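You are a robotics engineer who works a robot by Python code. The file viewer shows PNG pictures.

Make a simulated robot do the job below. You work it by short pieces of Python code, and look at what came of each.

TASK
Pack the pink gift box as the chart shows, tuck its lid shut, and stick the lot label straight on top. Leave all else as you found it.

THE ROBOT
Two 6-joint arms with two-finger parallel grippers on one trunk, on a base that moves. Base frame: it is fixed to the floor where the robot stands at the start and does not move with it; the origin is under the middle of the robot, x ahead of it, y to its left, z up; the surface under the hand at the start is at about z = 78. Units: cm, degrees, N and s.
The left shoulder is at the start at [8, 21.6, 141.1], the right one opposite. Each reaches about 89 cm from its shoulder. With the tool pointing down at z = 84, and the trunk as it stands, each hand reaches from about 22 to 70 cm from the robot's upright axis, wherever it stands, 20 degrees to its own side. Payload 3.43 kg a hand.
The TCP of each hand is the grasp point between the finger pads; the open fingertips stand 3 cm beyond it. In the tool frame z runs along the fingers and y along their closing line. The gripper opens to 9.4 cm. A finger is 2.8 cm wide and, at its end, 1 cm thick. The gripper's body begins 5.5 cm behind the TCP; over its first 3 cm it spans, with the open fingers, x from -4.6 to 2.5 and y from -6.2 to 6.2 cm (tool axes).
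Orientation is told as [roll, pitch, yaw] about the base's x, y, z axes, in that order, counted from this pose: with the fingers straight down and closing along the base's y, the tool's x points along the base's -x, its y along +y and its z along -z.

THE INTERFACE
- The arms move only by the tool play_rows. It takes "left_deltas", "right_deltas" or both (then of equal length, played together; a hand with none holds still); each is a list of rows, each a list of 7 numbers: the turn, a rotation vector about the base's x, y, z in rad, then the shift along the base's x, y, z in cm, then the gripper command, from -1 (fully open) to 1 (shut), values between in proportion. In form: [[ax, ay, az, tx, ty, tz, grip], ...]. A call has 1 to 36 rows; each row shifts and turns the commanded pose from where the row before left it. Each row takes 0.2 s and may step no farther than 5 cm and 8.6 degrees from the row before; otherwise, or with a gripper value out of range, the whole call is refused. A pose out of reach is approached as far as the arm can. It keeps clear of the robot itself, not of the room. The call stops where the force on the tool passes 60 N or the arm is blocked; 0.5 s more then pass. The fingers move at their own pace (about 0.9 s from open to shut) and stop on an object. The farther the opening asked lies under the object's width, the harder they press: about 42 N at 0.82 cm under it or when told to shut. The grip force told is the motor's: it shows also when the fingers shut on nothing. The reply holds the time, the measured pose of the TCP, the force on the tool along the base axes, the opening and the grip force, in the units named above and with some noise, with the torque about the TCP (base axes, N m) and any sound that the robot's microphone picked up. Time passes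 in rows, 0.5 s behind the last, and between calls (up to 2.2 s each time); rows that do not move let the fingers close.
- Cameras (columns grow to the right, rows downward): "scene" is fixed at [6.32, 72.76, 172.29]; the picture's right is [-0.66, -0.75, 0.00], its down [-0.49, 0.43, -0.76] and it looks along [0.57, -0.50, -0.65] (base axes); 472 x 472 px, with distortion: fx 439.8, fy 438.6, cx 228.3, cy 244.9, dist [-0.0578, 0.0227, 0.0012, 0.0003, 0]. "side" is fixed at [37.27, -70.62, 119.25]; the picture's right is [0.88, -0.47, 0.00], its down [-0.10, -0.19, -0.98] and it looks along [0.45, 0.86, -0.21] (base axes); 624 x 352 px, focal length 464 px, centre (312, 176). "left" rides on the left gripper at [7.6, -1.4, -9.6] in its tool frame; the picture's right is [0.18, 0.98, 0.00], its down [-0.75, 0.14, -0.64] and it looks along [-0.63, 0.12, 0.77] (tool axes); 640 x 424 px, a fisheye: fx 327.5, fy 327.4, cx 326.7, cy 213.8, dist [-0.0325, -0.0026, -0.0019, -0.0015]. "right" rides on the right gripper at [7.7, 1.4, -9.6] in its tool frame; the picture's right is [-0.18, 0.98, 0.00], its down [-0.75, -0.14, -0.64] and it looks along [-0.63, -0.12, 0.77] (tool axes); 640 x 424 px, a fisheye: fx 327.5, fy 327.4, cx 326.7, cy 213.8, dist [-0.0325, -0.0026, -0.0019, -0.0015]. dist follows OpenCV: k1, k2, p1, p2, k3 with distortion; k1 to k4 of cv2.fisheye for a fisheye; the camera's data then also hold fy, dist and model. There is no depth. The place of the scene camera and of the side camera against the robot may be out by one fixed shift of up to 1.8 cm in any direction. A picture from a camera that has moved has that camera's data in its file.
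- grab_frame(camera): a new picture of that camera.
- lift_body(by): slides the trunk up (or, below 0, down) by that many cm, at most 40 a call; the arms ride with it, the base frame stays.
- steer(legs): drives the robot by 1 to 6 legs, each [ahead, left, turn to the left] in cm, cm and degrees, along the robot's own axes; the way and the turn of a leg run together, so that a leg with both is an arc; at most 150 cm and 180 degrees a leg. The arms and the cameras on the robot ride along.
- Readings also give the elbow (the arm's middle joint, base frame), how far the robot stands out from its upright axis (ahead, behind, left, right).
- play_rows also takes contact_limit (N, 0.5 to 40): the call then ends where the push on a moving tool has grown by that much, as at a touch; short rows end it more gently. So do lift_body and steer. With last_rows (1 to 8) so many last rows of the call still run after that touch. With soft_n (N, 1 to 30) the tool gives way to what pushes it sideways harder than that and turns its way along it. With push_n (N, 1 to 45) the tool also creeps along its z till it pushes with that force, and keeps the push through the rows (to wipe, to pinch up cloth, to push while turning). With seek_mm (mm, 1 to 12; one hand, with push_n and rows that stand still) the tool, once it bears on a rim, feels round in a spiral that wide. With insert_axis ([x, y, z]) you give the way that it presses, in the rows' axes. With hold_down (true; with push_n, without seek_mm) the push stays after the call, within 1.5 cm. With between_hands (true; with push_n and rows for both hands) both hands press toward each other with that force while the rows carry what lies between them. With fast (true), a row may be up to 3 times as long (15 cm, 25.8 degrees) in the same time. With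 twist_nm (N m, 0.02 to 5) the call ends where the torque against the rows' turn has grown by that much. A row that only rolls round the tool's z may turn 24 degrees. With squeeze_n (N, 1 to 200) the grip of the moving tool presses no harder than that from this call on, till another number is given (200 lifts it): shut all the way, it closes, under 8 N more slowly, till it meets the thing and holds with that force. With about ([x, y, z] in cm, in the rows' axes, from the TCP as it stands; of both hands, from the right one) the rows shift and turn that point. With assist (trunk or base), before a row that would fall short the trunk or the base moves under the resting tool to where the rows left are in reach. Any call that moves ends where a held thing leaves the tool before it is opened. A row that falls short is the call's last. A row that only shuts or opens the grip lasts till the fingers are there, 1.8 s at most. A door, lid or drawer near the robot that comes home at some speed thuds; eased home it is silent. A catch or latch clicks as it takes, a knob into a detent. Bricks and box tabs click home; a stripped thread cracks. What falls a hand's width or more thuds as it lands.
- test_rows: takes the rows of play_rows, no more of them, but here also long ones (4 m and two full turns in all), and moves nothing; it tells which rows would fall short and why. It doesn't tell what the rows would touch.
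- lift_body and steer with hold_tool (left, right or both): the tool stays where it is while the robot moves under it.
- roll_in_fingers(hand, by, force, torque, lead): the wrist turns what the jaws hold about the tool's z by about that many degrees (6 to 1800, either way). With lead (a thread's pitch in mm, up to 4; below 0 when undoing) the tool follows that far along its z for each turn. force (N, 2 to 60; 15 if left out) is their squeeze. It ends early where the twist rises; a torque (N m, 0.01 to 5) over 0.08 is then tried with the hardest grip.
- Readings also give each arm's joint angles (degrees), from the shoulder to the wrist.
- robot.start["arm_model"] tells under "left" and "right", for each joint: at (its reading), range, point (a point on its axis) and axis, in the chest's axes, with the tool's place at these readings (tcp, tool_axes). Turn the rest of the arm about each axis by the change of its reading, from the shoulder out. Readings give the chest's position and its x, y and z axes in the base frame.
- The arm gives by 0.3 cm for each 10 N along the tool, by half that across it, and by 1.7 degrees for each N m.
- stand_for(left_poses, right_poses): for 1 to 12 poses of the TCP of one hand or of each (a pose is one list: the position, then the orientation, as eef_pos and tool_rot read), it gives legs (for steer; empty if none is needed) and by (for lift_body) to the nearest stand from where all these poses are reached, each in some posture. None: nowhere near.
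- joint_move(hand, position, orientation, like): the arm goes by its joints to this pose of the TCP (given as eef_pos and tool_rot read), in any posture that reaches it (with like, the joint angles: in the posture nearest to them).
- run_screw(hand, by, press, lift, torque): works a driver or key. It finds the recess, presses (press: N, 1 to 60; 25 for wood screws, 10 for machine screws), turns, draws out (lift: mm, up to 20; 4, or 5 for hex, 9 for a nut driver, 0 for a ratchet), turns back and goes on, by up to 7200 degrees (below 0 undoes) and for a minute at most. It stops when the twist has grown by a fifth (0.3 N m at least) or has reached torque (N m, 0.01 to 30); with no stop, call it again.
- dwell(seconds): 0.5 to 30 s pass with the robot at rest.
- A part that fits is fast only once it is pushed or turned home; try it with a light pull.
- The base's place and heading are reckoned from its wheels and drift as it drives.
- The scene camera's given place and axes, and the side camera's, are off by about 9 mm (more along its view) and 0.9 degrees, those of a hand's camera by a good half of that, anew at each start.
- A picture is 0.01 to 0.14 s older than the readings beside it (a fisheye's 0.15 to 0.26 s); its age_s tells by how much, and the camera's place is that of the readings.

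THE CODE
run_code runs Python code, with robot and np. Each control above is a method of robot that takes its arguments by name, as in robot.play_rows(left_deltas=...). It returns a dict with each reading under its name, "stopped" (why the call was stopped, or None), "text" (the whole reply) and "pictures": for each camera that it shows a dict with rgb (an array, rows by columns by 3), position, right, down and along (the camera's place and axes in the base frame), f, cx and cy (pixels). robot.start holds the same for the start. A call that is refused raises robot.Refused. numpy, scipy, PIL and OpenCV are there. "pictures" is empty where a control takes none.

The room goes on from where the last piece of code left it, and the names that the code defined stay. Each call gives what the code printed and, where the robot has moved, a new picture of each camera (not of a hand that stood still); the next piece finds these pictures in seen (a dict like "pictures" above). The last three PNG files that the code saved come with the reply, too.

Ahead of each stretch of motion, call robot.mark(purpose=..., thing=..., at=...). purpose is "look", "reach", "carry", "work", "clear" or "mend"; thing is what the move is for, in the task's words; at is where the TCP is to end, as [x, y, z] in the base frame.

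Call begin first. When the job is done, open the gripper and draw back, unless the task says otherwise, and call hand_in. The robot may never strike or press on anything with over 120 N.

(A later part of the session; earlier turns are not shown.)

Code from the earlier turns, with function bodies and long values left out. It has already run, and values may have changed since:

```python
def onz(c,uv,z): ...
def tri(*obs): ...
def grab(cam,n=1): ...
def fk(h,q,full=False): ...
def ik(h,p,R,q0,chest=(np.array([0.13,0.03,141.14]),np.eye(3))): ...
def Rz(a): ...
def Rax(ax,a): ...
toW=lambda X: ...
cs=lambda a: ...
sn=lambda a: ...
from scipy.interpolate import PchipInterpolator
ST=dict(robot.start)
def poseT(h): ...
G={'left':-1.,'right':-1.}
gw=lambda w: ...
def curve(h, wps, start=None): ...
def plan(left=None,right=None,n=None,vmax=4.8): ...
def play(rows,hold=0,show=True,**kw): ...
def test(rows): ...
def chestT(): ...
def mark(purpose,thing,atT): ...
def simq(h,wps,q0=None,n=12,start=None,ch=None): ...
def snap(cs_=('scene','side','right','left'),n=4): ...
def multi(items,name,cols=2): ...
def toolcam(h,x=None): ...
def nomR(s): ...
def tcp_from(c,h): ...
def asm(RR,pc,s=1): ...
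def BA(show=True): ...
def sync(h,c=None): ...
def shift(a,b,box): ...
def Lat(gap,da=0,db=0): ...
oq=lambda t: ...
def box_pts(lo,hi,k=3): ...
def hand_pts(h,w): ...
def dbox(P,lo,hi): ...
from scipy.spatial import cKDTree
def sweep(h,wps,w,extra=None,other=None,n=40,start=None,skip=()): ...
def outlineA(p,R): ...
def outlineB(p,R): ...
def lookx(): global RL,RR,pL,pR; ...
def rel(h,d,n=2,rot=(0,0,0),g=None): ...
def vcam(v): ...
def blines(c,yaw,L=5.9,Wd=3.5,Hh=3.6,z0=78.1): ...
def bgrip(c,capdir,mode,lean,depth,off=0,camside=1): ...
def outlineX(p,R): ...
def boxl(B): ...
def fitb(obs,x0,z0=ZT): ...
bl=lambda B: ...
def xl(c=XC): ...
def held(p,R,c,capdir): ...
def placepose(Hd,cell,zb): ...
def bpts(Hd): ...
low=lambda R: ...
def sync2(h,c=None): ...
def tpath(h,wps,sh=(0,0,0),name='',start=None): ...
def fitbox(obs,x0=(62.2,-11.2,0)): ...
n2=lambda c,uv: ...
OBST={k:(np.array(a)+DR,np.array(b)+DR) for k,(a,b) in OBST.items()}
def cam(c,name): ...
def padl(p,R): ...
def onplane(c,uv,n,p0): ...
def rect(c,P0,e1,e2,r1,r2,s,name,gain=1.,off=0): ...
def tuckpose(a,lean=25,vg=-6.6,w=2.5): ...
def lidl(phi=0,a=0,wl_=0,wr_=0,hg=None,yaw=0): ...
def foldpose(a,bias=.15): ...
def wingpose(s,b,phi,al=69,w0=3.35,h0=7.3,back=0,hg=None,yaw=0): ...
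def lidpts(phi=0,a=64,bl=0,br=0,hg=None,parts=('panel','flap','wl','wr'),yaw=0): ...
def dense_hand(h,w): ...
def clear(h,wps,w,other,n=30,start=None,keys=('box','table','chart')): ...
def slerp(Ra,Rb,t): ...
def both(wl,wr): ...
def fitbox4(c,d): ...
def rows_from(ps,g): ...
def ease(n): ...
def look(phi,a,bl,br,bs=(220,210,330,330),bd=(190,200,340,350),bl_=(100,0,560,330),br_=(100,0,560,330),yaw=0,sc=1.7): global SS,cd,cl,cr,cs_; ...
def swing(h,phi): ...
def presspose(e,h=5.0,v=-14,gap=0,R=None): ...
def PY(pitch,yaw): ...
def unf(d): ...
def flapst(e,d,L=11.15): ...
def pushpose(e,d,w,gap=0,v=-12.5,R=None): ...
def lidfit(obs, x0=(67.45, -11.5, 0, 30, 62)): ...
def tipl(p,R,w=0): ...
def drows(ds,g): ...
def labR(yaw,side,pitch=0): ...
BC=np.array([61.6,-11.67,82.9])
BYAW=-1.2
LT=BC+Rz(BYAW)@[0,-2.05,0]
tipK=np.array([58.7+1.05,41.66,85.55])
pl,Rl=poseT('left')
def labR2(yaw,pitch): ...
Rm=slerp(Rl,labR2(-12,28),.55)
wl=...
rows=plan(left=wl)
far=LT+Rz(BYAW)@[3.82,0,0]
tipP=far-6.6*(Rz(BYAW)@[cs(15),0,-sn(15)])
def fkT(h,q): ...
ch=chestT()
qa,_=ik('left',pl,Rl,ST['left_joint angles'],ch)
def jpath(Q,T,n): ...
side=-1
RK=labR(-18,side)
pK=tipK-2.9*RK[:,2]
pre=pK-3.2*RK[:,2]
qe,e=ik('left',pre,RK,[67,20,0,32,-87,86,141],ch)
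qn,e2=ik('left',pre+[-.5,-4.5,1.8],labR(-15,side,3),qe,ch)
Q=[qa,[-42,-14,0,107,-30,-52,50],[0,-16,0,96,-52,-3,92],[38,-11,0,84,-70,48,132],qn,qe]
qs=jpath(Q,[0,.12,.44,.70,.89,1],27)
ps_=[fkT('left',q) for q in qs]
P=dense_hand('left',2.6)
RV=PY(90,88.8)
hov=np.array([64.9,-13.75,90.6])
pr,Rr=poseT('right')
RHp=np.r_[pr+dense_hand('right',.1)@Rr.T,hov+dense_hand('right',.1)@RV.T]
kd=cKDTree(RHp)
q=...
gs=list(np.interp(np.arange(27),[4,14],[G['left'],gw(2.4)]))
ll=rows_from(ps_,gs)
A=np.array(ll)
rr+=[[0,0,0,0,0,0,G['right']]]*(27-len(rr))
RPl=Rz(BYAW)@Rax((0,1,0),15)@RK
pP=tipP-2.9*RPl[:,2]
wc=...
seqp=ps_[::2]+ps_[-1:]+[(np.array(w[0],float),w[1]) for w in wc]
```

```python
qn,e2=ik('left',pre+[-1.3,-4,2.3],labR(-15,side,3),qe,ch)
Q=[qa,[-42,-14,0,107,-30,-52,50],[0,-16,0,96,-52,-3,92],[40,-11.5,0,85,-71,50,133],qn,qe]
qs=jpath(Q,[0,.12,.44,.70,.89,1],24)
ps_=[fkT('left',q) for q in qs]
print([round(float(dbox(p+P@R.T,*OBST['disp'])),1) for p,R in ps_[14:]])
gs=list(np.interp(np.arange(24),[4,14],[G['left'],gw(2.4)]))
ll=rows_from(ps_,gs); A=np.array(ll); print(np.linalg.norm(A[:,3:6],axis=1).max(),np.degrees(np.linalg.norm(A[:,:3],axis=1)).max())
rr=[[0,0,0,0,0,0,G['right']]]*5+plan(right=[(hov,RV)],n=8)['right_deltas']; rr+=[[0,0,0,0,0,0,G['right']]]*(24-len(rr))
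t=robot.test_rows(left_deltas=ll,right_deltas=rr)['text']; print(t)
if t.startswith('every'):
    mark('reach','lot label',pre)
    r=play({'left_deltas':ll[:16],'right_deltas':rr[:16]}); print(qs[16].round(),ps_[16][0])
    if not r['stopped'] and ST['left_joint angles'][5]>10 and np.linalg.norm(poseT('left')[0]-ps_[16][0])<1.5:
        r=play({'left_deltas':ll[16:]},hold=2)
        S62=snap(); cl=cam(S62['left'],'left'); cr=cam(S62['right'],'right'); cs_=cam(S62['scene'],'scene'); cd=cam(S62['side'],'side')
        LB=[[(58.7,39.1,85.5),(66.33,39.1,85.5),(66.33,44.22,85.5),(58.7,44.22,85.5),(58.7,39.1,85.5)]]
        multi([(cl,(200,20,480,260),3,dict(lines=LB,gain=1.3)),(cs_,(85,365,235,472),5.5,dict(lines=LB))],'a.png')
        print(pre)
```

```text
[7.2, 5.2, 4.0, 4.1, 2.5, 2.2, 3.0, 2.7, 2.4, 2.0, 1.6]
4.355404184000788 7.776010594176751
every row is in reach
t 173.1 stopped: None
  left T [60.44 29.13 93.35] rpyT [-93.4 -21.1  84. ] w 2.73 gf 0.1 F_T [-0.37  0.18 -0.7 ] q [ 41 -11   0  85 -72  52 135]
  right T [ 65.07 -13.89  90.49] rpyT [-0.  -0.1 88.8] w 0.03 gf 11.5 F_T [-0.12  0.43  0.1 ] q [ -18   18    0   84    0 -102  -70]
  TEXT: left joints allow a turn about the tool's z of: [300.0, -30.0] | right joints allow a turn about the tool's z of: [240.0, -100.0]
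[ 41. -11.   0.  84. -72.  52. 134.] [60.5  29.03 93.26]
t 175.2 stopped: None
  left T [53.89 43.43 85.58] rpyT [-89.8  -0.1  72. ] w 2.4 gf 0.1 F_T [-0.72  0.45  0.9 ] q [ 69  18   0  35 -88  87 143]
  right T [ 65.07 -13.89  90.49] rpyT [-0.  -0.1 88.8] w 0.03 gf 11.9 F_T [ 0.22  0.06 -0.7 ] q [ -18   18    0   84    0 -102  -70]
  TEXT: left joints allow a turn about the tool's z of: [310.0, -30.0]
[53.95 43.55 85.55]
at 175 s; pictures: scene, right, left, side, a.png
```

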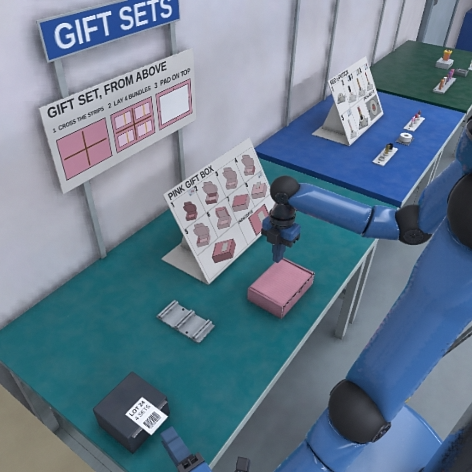

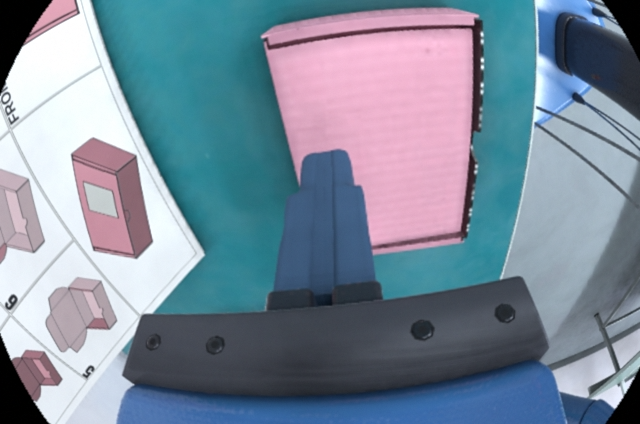

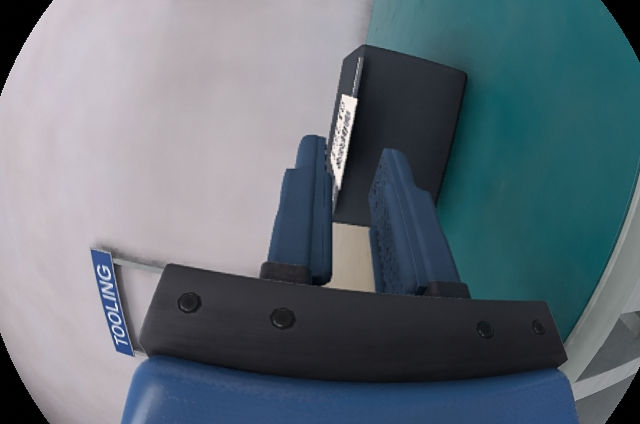

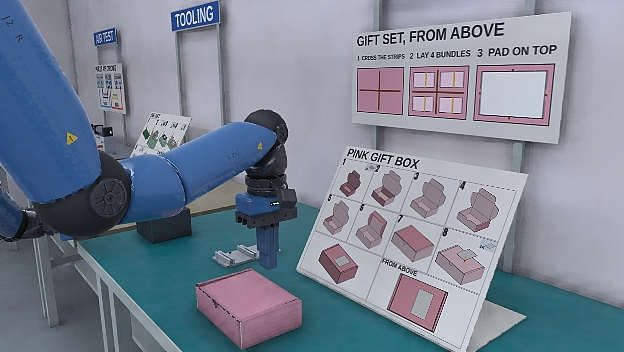

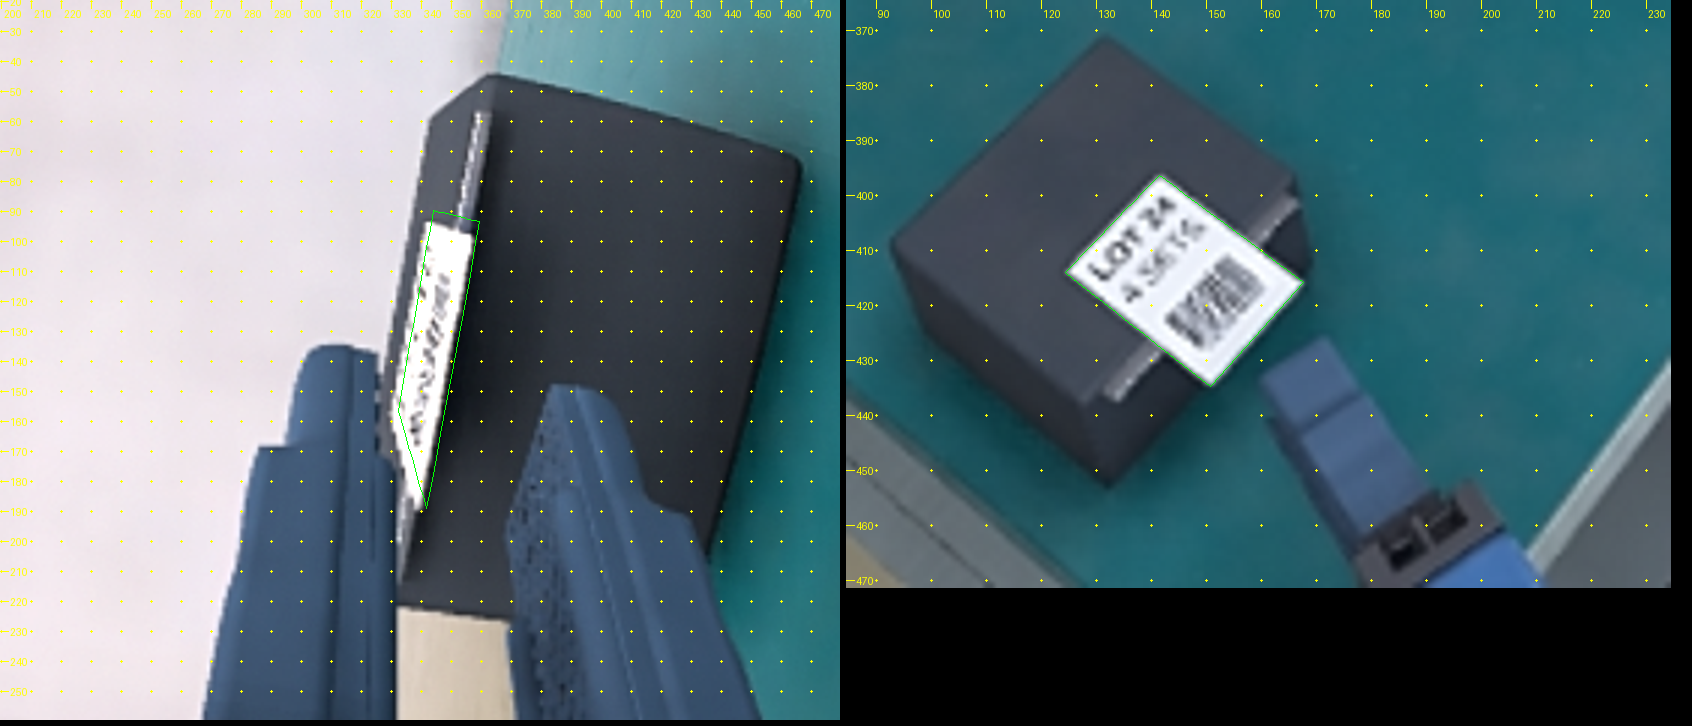

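```python
print('NR',tri((cl,(357.2,97.5)),(cs_,(167.7,416))),'NL',tri((cl,(339.5,189.5)),(cs_,(150.8,434.8))),'FR',tri((cl,(341.5,93.5)),(cs_,(141.7,396.2))),'FL',tri((cl,(329.5,157)),(cs_,(124.3,414))))
print('bar',tri((cl,(361,57)),(cs_,(165.5,401))))
print(tcp_from(S62['left'],'left'),poseT('left')[0])
multi([(cl,(320,45,380,125),9,dict(gain=1.2)),(cl,(305,140,365,220),9,dict(gain=1.2))],'a.png')
cr=cam(S62['right'],'right')
multi([(cr,(250,0,500,260),3.2,dict(step=10))],'b.png',1)
```

```text
NR (array([58.61, 39.25, 85.62]), [0.08, 0.08]) NL (array([58.65, 44.25, 85.62]), [0.01, 0.01]) FR (array([66.19, 39.27, 85.69]), [0.15, 0.15]) FL (array([66.24, 44.28, 85.71]), [0.01, 0.01])
bar (array([61.42, 36.88, 85.39]), [0.08, 0.08])
(array([53.64, 43.33, 85.76]), array([[-0.31, -0.  ,  0.95],
       [-0.95,  0.01, -0.31],
       [-0.  , -1.  , -0.  ]])) [53.89 43.43 85.58]
at 175 s; pictures: a.png, b.png
```

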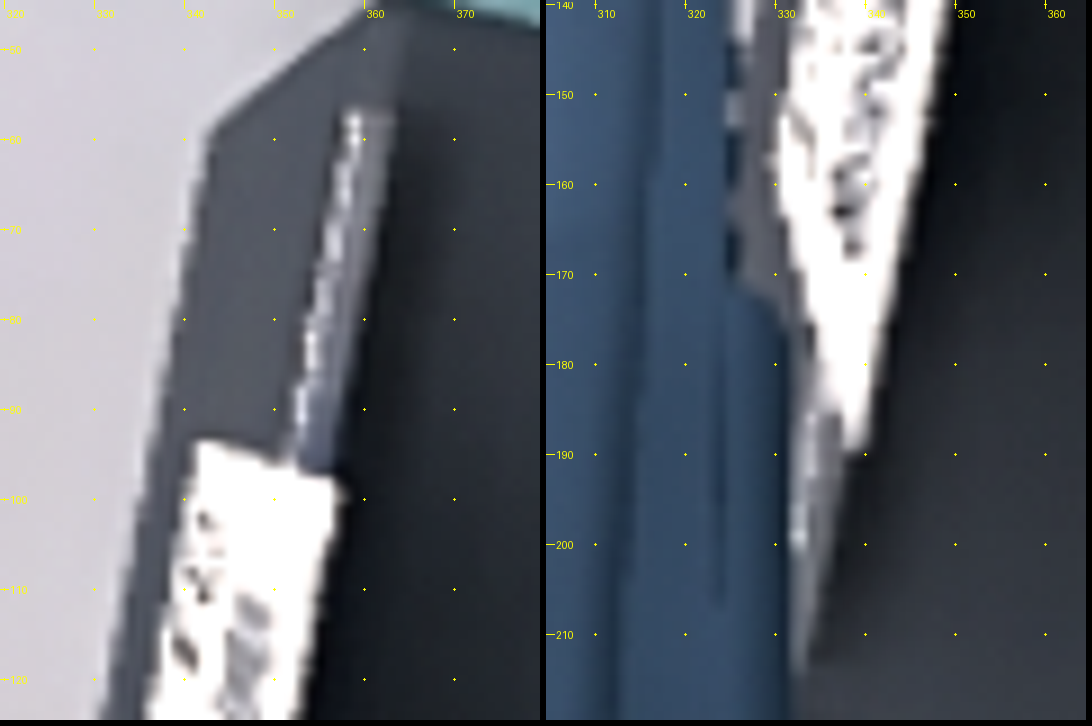

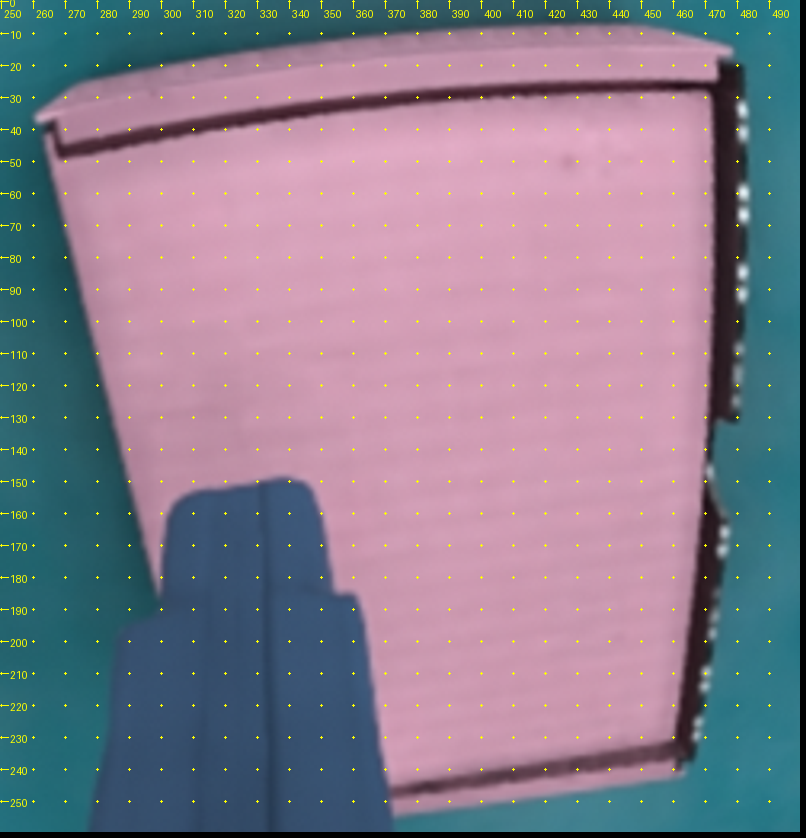

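```python
mark('reach','lot label',(57.1,42.7,85.55))
ll=drows([(.9,-.2,-.04),(1.1,-.22,-.04),(.85,-.18,0),(.45,-.1,0)],gw(1.6))+[[0,0,0,0,0,0,1.0]]
r=play({'left_deltas':ll},hold=2)
S63=snap(('left','scene')); cl=cam(S63['left'],'left'); cs_=cam(S63['scene'],'scene')
multi([(cl,(260,20,460,240),3.3,dict(lines=LB,gain=1.3)),(cs_,(85,365,235,472),5.5,dict(lines=LB))],'a.png')
```

```text
t 177.9 stopped: None
  left T [57.39 42.74 85.61] rpyT [-89.9   0.   71.9] w 0.02 gf 41.9 F_T [-0.24 -0.16  0.4 ] q [ 64  21   0  30 -85  84 140]
  right T [ 65.08 -13.86  90.49] rpyT [-0.  -0.1 88.8] w 0.03 gf 12.2 F_T [ 1.12  1.   -0.4 ] q [ -18   18    0   84    0 -102  -70]
  TEXT: left joints allow a turn about the tool's z of: [310.0, -30.0]
at 178 s; pictures: scene, left, side, a.png
```

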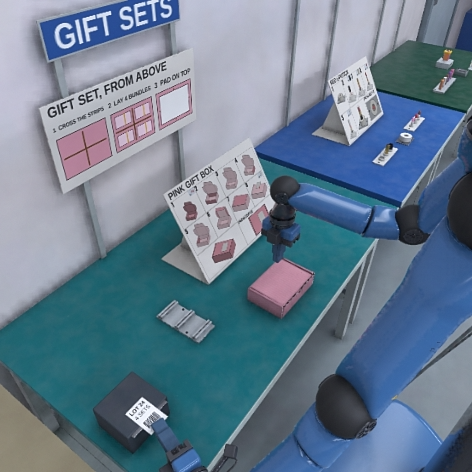

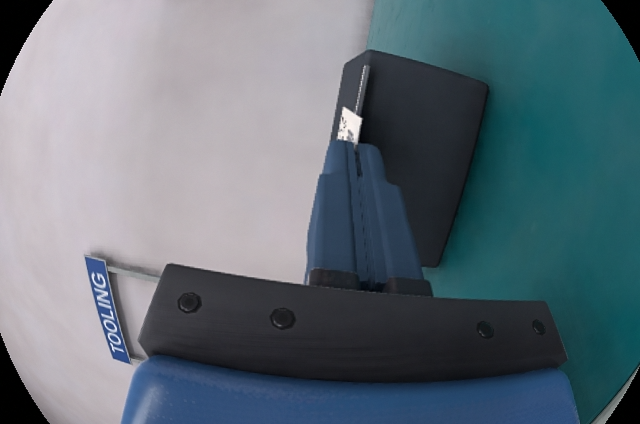

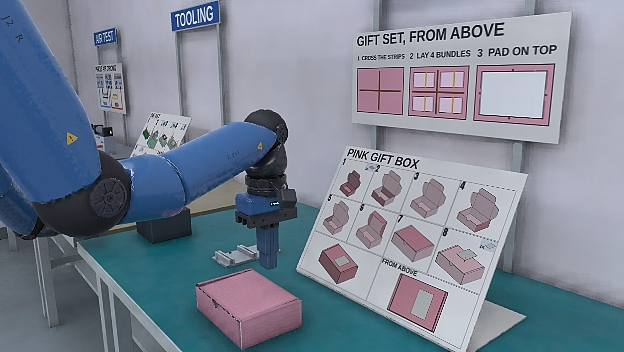

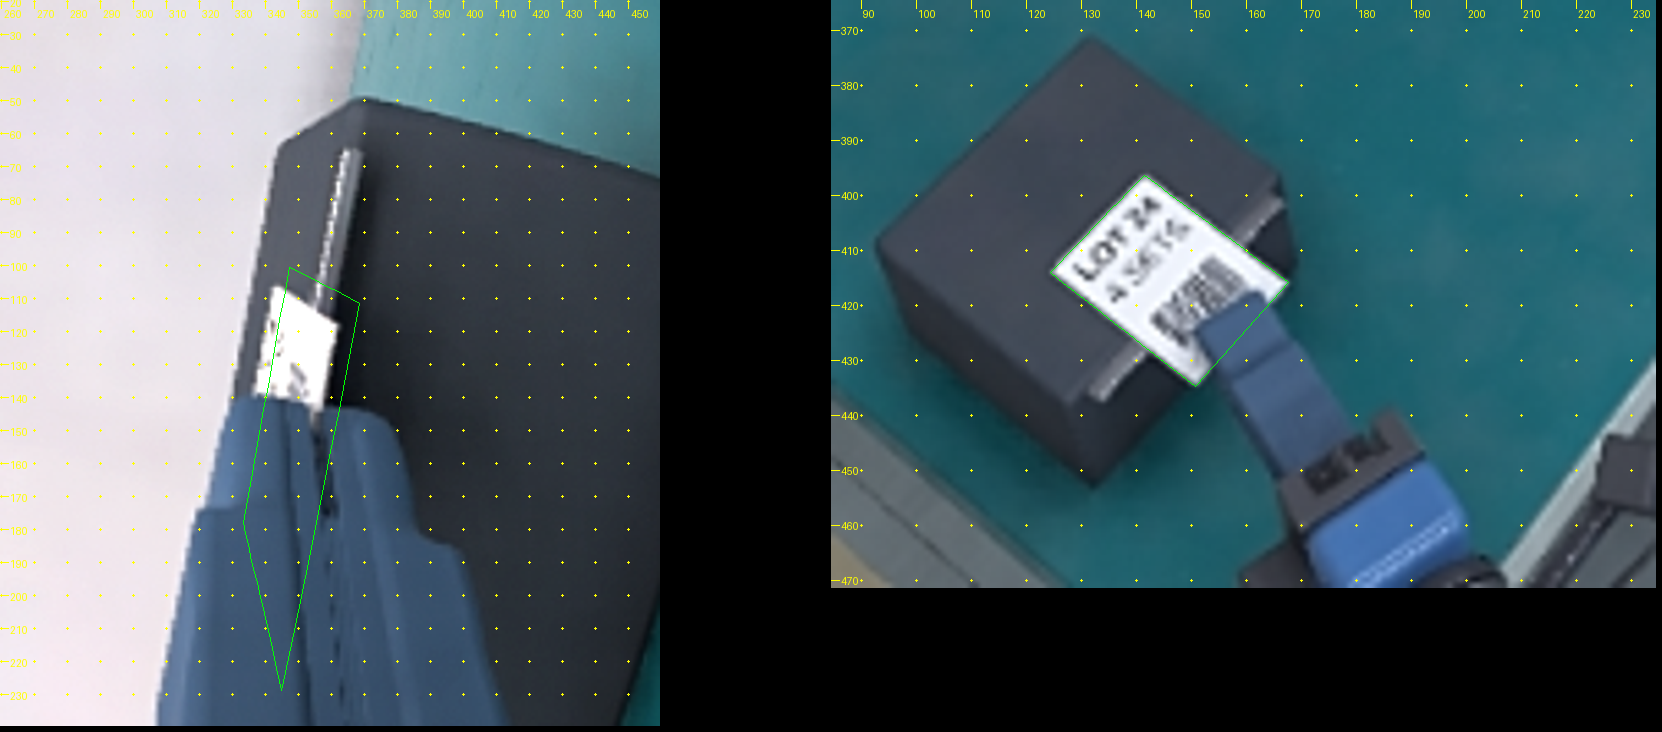

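```python
pG,RG=poseT('left')
mark('carry','lot label',pG+[-2.8,0,2.4])
ll=drows([(-.25,0,.15),(-.4,0,.3),(-.55,0,.45),(-.7,0,.6),(-.9,0,.9)],1.0)
r=play({'left_deltas':ll},hold=1,contact_limit=12)
S64=snap(('left','scene','side')); cl=cam(S64['left'],'left'); cs_=cam(S64['scene'],'scene'); cd=cam(S64['side'],'side')
multi([(cl,(260,20,460,240),3.3,dict(gain=1.3)),(cs_,(85,365,235,472),5.5,dict(lines=LB))],'a.png')
```

```text
t 180.1 stopped: None
  left T [54.38 42.78 88.01] rpyT [-89.9  -0.1  72.1] w 0.03 gf 42.2 F_T [ 0.2  -0.55  0.3 ] q [ 68  12   0  50 -88  86 151]
  right T [ 65.08 -13.86  90.6 ] rpyT [-0.  -0.1 88.8] w 0.03 gf 11.2 F_T [-0.29  0.57  0.3 ] q [ -18   18    0   84    0 -102  -70]
  TEXT: left joints allow a turn about the tool's z of: [320.0, -20.0]
at 180 s; pictures: scene, left, side, a.png
```

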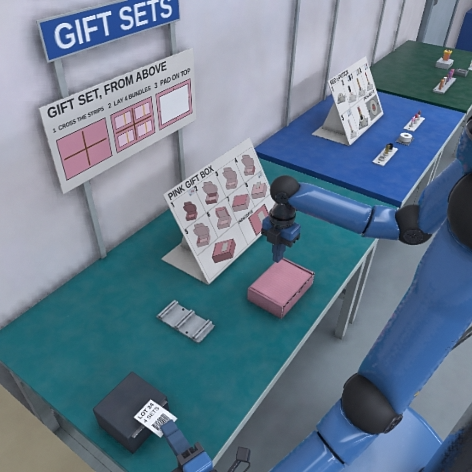

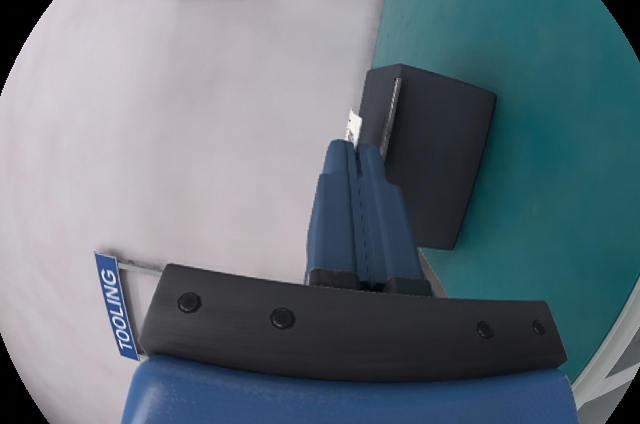

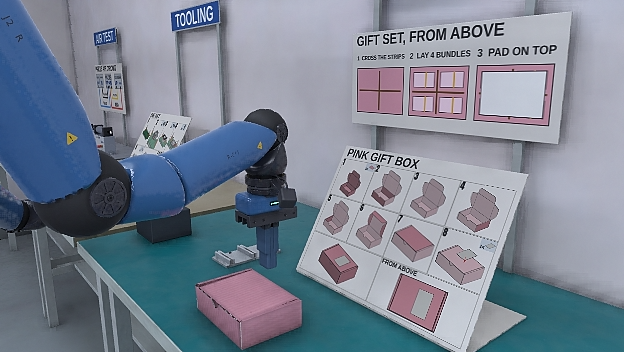

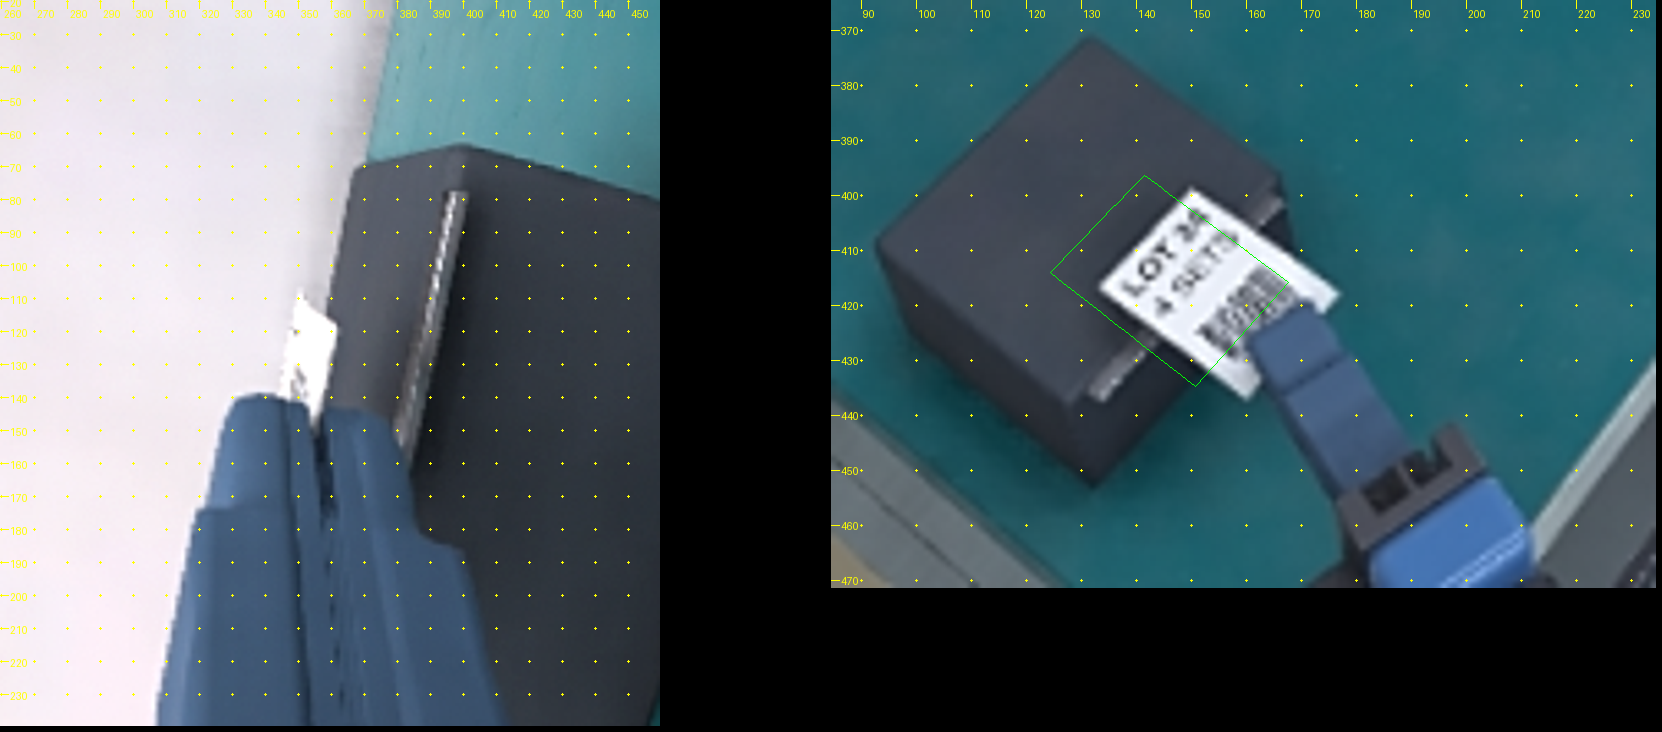

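```python
c=grab('left',12); cl=cam(c,'left')
multi([(S63['left'],(330,98,375,158),12,dict(gain=.95,step=5)),(c,(330,98,375,158),12,dict(gain=.95,step=5)),(cs_,(125,390,185,445),12,dict(step=5))],'a.png',3)
pG2,RG2=poseT('left')
print(pG,pG2,tcp_from(S63['left'],'left')[0],tcp_from(c,'left')[0])
print('NR',tri((cl,(361.5,118)),(cs_,(176.8,418))),'FR',tri((cl,(350.5,107.5)),(cs_,(149.8,398.5))))
print(onz(cs_,[(176.8,418),(160,437.3)],88.0),onz(cs_,[(149.8,398.5),(133,416.5)],87.55))
```

```text
[57.39 42.74 85.61] [54.38 42.78 88.01] [57.23 42.72 85.68] [54.31 42.69 88.02]
NR (array([55.74, 39.32, 88.1 ]), [0.06, 0.06]) FR (array([63.4 , 39.31, 87.62]), [0.16, 0.16])
[[55.8  39.22 88.  ]
 [55.79 44.22 88.  ]] [[63.48 39.12 87.55]
 [63.42 44.13 87.55]]
at 180 s; pictures: none, as the robot has not moved
```

```python
multi([(S63['left'],(330,98,375,158),12,dict(gain=.95,step=5)),(c,(330,98,375,158),12,dict(gain=.95,step=5)),(cs_,(125,390,185,445),12,dict(step=5))],'c.png',3)
```

```text
at 180 s; pictures: none, as the robot has not moved
```

```python
multi([(S63['left'],(330,98,375,158),10,dict(gain=.95,step=5)),(c,(330,98,375,158),10,dict(gain=.95,step=5)),(cs_,(125,390,185,445),10,dict(step=5))],'c.png',3)
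```

```text
at 180 s; pictures: c.png
```

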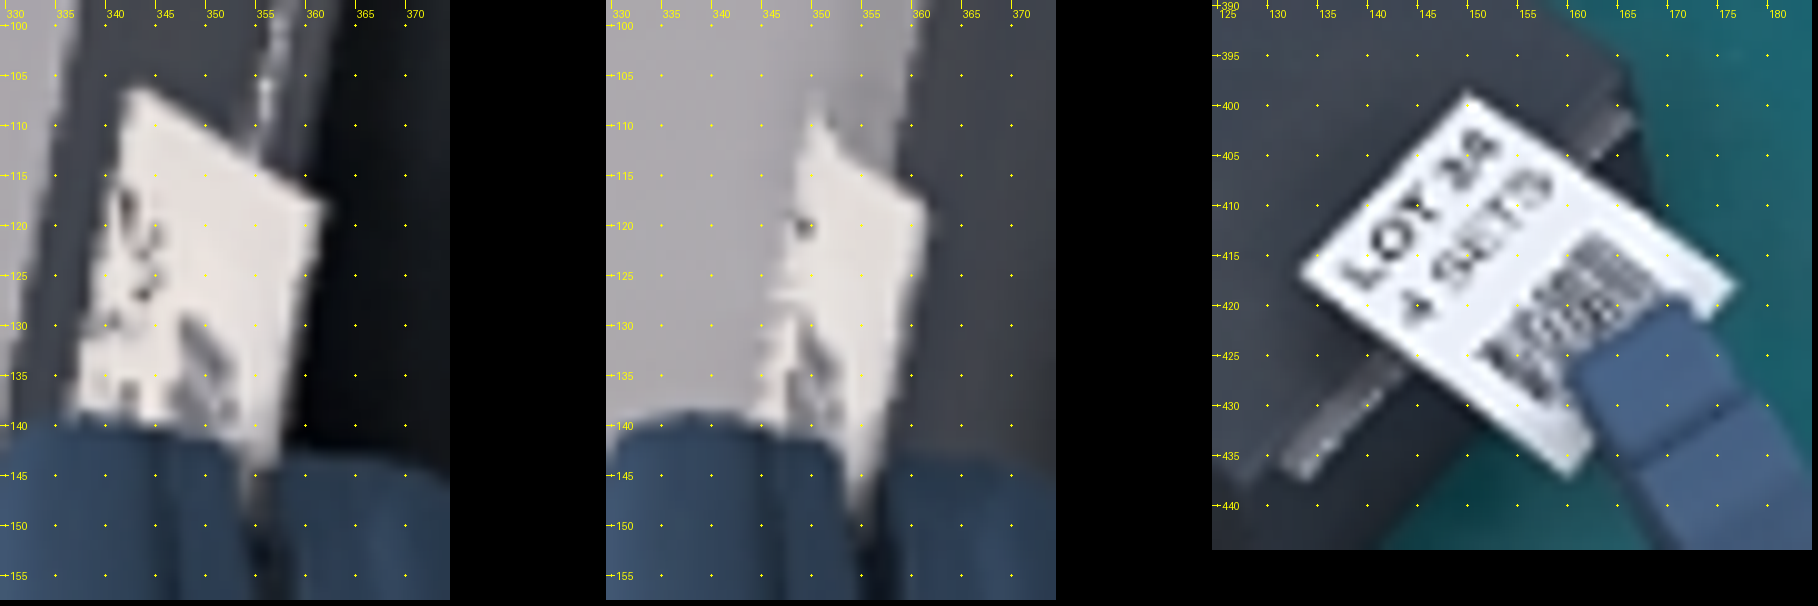

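```python
c=grab('right',12); cr=cam(c,'right')
obr={'BRt':(260.3,36.3),'FRt':(480,14.5),'FLt':(465,242)}
print(fitbox([(cr,obr)]))
print(onz(cr,[(260.3,36.3),(478.5,14.5),(483,20),(466.5,237),(463,242),(373,254)],82.9).round(2))
cd=cam(grab('side',12),'side'); multi([(cd,(190,260,310,352),9,dict(step=10))],'a.png',1)
LABT=np.array([(1.42,-.98+s*2.52,.03) for s in(-1,1)]+[(9.07,-1.05+s*2.52,-.43) for s in(1,-1)])   # in the label frame, from the TCP
R_G=RG2.copy()
def place(theta,dz,du=0):
    Q=Rz(BYAW)@Rax((0,1,0),theta); far=LT+Rz(BYAW)@[3.82,0,0]+[du,0,.07+dz]
    return far-Q@np.array([9.07,-1.05,-.43]),Q@Rz(.3)@RK
ph,Rh=place(15,1.0); print(ph,place(15,0)[0])
wc=[((57,33,89.7),RK),((62,15,91),Rax((0,1,0),3)@RK),((60,-2,90.5),Rax((0,1,0),10)@RK),(ph+[.3,1.5,.8],Rh),(ph,Rh)]
ex=(RK.T@np.array([(x_,y_-1,z_) for x_,z_ in((1.4,0),(5,-.1),(9.1,-.5)) for y_ in(-2.5,0,2.5)]).T).T
pr,Rr=poseT('right')
sweep('left',wc,.05,extra=ex,other=pr+dense_hand('right',.1)@Rr.T,skip=('lid','lid2','tuck'))
clear('left',wc,.05,pr+dense_hand('right',.1)@Rr.T,n=20,keys=('box','table','disp','rack'))
rows=plan(left=wc); test(rows); simq('left',wc,n=10)
```

```text
(array([ 61.6 , -11.52,  -1.74]), np.float64(1.5245827691651759))
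[[ 67.28 -20.2   82.9 ]
 [ 55.53 -19.81  82.9 ]
 [ 55.28 -19.48  82.9 ]
 [ 56.    -3.27  82.9 ]
 [ 56.26  -2.76  82.9 ]
 [ 63.6   -3.12  82.9 ]]
[ 56.75 -12.57  86.73] [ 56.75 -12.57  85.73]
left {'box': (0.9, 1.0), 'disp': (1.7, 0.0), 'rack': (9.5, 0.65), 'table': (4.5, 0.0), 'chart': (10.4, 0.7), 'other': (1.5, 0.93)}
left other [50.7, 47.8, 45.0, 42.1, 39.3, 36.4, 33.4, 30.4, 27.5, 24.7, 22.0, 19.4, 16.8, 14.3, 11.7, 9.3, 7.4, 5.6, 3.8, 3.8, 4.0] {'box': np.float64(1.9), 'table': np.float64(3.7), 'disp': np.float64(1.8), 'rack': np.float64(10.6)}
16 rows: every row is in reach
l [54.4 42.8 88. ] [ 68.  12.   0.  49. -88.  86. 151.] 
l [55.8 37.3 89.1] [ 62.   3.   0.  64. -86.  80. 156.] 
l [57.4 31.8 89.8] [ 54.  -5.   0.  74. -84.  73. 158.] 
l [59.3 26.2 90.4] [ 43. -10.   0.  80. -81.  63. 159.] 
l [61.2 20.7 90.8] [ 31. -13.   0.  85. -77.  50. 159.] 
l [62.  15.1 91. ] [ 18. -16.   0.  88. -71.  38. 155.] 
l [61.7  9.3 90.9] [  3. -18.   0.  91. -63.  24. 150.] 
l [60.9  3.5 90.8] [-12. -19.   0.  93. -33.  10. 124.] 
l [60.  -2.1 90.5] [-27. -17.   0.  93.  62.  10.  33.] 
l [58.2 -7.5 89.1] [-40. -15.   0.  90.  86.  20.  13.] 
l [ 56.8 -12.6  86.7] [-50. -10.   0.  82.  89.  29.  15.]
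at 180 s; pictures: scene, side, a.png
```

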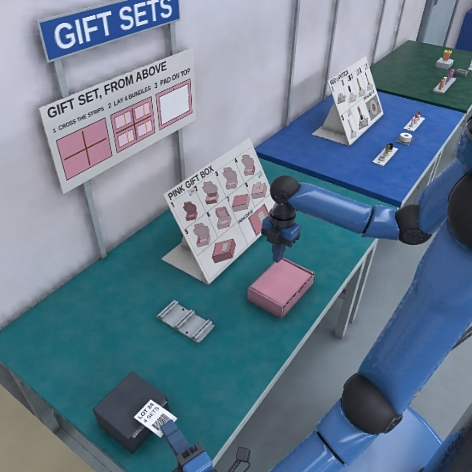

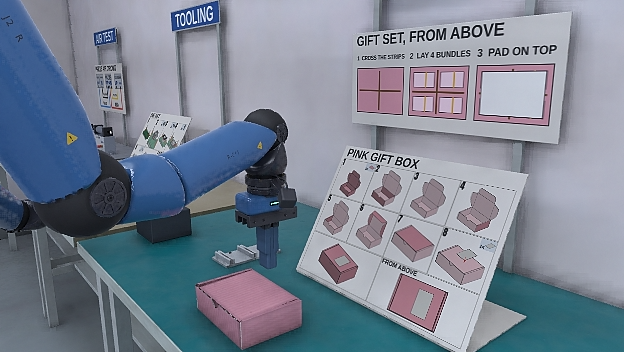

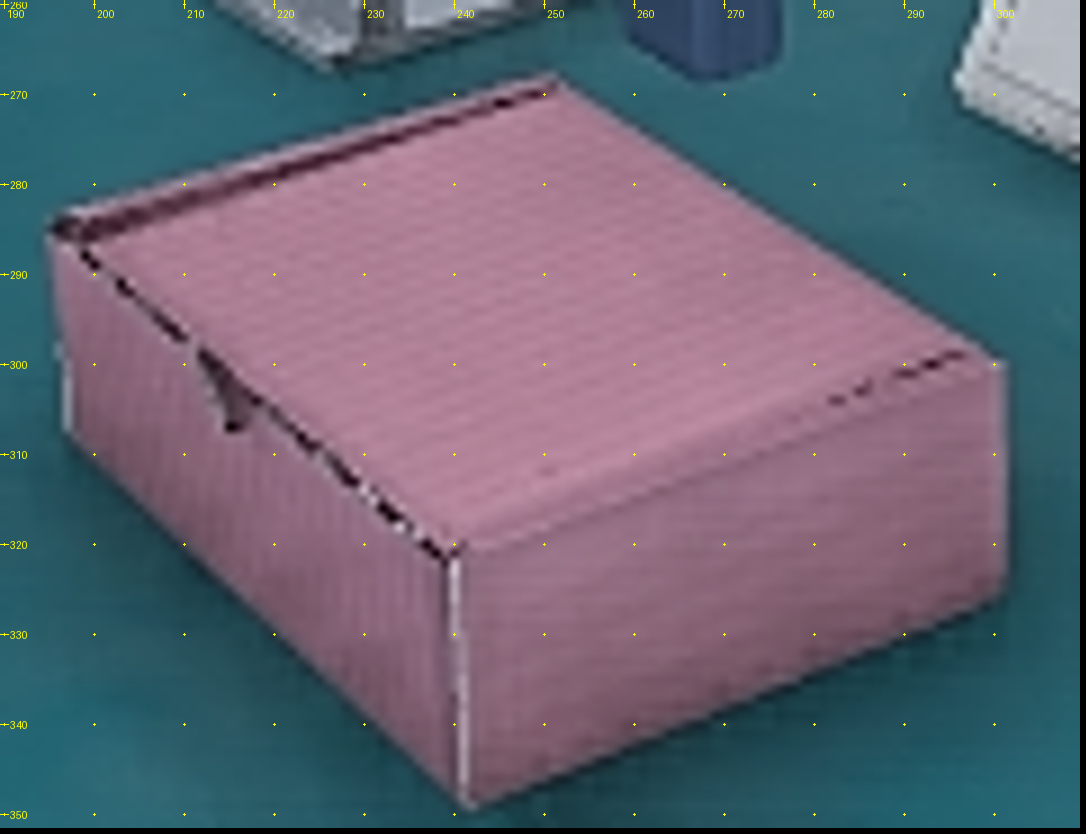

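```python
BC=np.array([61.55,-11.6,82.9]); BYAW=-1.7; LT=BC+Rz(BYAW)@[0,-2.05,0]
ph,Rh=place(15,1.1); print(ph)
wc=[((57,33,89.4),RK),((62,15,90),RK),((59.5,-1,89.2),Rax((0,1,0),1)@RK),((57.4,-8,87.9),Rax((0,1,0),10)@RK),(ph,Rh)]
sweep('left',wc,.05,extra=ex,other=pr+dense_hand('right',.1)@Rr.T,skip=('lid','lid2','tuck'))
clear('left',wc,.05,pr+dense_hand('right',.1)@Rr.T,n=20,keys=('box','table','disp','rack'))
ST['left_eef_pos']=toW((54.45,42.72,88.0))
f,L=curve('left',wc); ps_=[f(t)[:2] for t in ease(22)]
ll=rows_from(ps_,1.0); A=np.array(ll); print(np.linalg.norm(A[:,3:6],axis=1).max(),np.degrees(np.linalg.norm(A[:,:3],axis=1)).max())
t=robot.test_rows(left_deltas=ll)['text']; print(t); simq('left',wc,n=12)
if t.startswith('every'):
    mark('carry','lot label',ph)
    r=play({'left_deltas':ll},hold=3)
    def tgt():
        return [[LT+Rz(BYAW)@np.array([a,b,0]) for a,b in((3.82,2.52),(3.82,-2.52),(-3.82,-2.52),(-3.82,2.52),(3.82,2.52))],[BC+Rz(BYAW)@np.array([a,b,0]) for a,b in((5.73,8.45),(5.73,-8.45),(-5.73,-8.45),(-5.73,8.45),(5.73,8.45))]]
    def look2():
        global SS,cs_,cl,cr,cd
        SS=snap(n=6); cs_=cam(SS['scene'],'scene'); cl=cam(SS['left'],'left'); cr=cam(SS['right'],'right'); cd=cam(SS['side'],'side'); L=tgt()
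        multi([(cr,(250,0,510,260),3.3,dict(lines=L)),(cl,(300,20,520,280),3.3,dict(lines=L,step=20))],'a.png')
        multi([(cs_,(240,245,325,325),8,dict(lines=L)),(cd,(185,255,310,350),7,dict(lines=L))],'b.png')
    look2(); S65=SS
```

```text
[ 56.69 -12.46  86.83]
left {'box': (1.0, 1.0), 'disp': (1.7, 0.0), 'rack': (9.3, 0.65), 'table': (4.5, 0.0), 'chart': (10.7, 0.7), 'other': (2.1, 0.93)}
left other [50.7, 47.9, 45.0, 42.2, 39.4, 36.6, 33.6, 30.8, 27.9, 25.1, 22.5, 20.0, 17.5, 15.0, 12.5, 10.3, 8.6, 6.4, 4.7, 4.3, 4.0] {'box': np.float64(2.0), 'table': np.float64(3.7), 'disp': np.float64(1.8), 'rack': np.float64(9.8)}
3.2934408685392067 3.0538902311760423
every row is in reach
l [54.5 42.7 88. ] [ 68.  12.   0.  49. -88.  86. 151.] 
l [55.6 38.2 88.8] [ 63.   4.   0.  62. -86.  81. 155.] 
l [56.8 33.6 89.4] [ 57.  -2.   0.  70. -84.  76. 157.] 
l [58.3 29.  89.6] [ 49.  -7.   0.  75. -81.  69. 157.] 
l [59.9 24.5 89.8] [ 40. -10.   0.  79. -77.  60. 155.] 
l [61.4 19.9 89.9] [ 29. -12.   0.  81. -71.  50. 152.] 
l [62.  15.3 90. ] [ 18. -14.   0.  83. -63.  41. 146.] 
l [61.7 10.6 89.9] [  7. -16.   0.  84. -51.  32. 136.] 
l [61.   5.8 89.7] [ -6. -17.   0.  85. -29.  24. 117.] 
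l [60.   1.2 89.4] [-19. -17.   0.  84.   4.  22.  86.] 
l [58.8 -3.4 88.9] [-32. -16.   0.  84.  40.  22.  55.] 
l [57.4 -7.9 87.9] [-42. -14.   0.  85.  71.  25.  28.] 
l [ 56.7 -12.5  86.8] [-49. -10.   0.  83.  89.  28.  14.] 
t 185.1 stopped: None
  left T [ 56.71 -12.44  86.63] rpyT [-75.5   4.5  71.3] w 0.03 gf 42.6 F_T [ 1.22 -0.55 -0.7 ] q [-49 -10   0  82  88  29  15]
  right T [ 65.08 -13.86  90.6 ] rpyT [-0.  -0.1 88.8] w 0.03 gf 12.3 F_T [ 0.1  -0.02  0.3 ] q [ -18   18    0   84    0 -102  -70]
  TEXT: left joints allow a turn about the tool's z of: [190.0, -150.0]
at 185 s; pictures: scene, left, side, a.png, b.png
```

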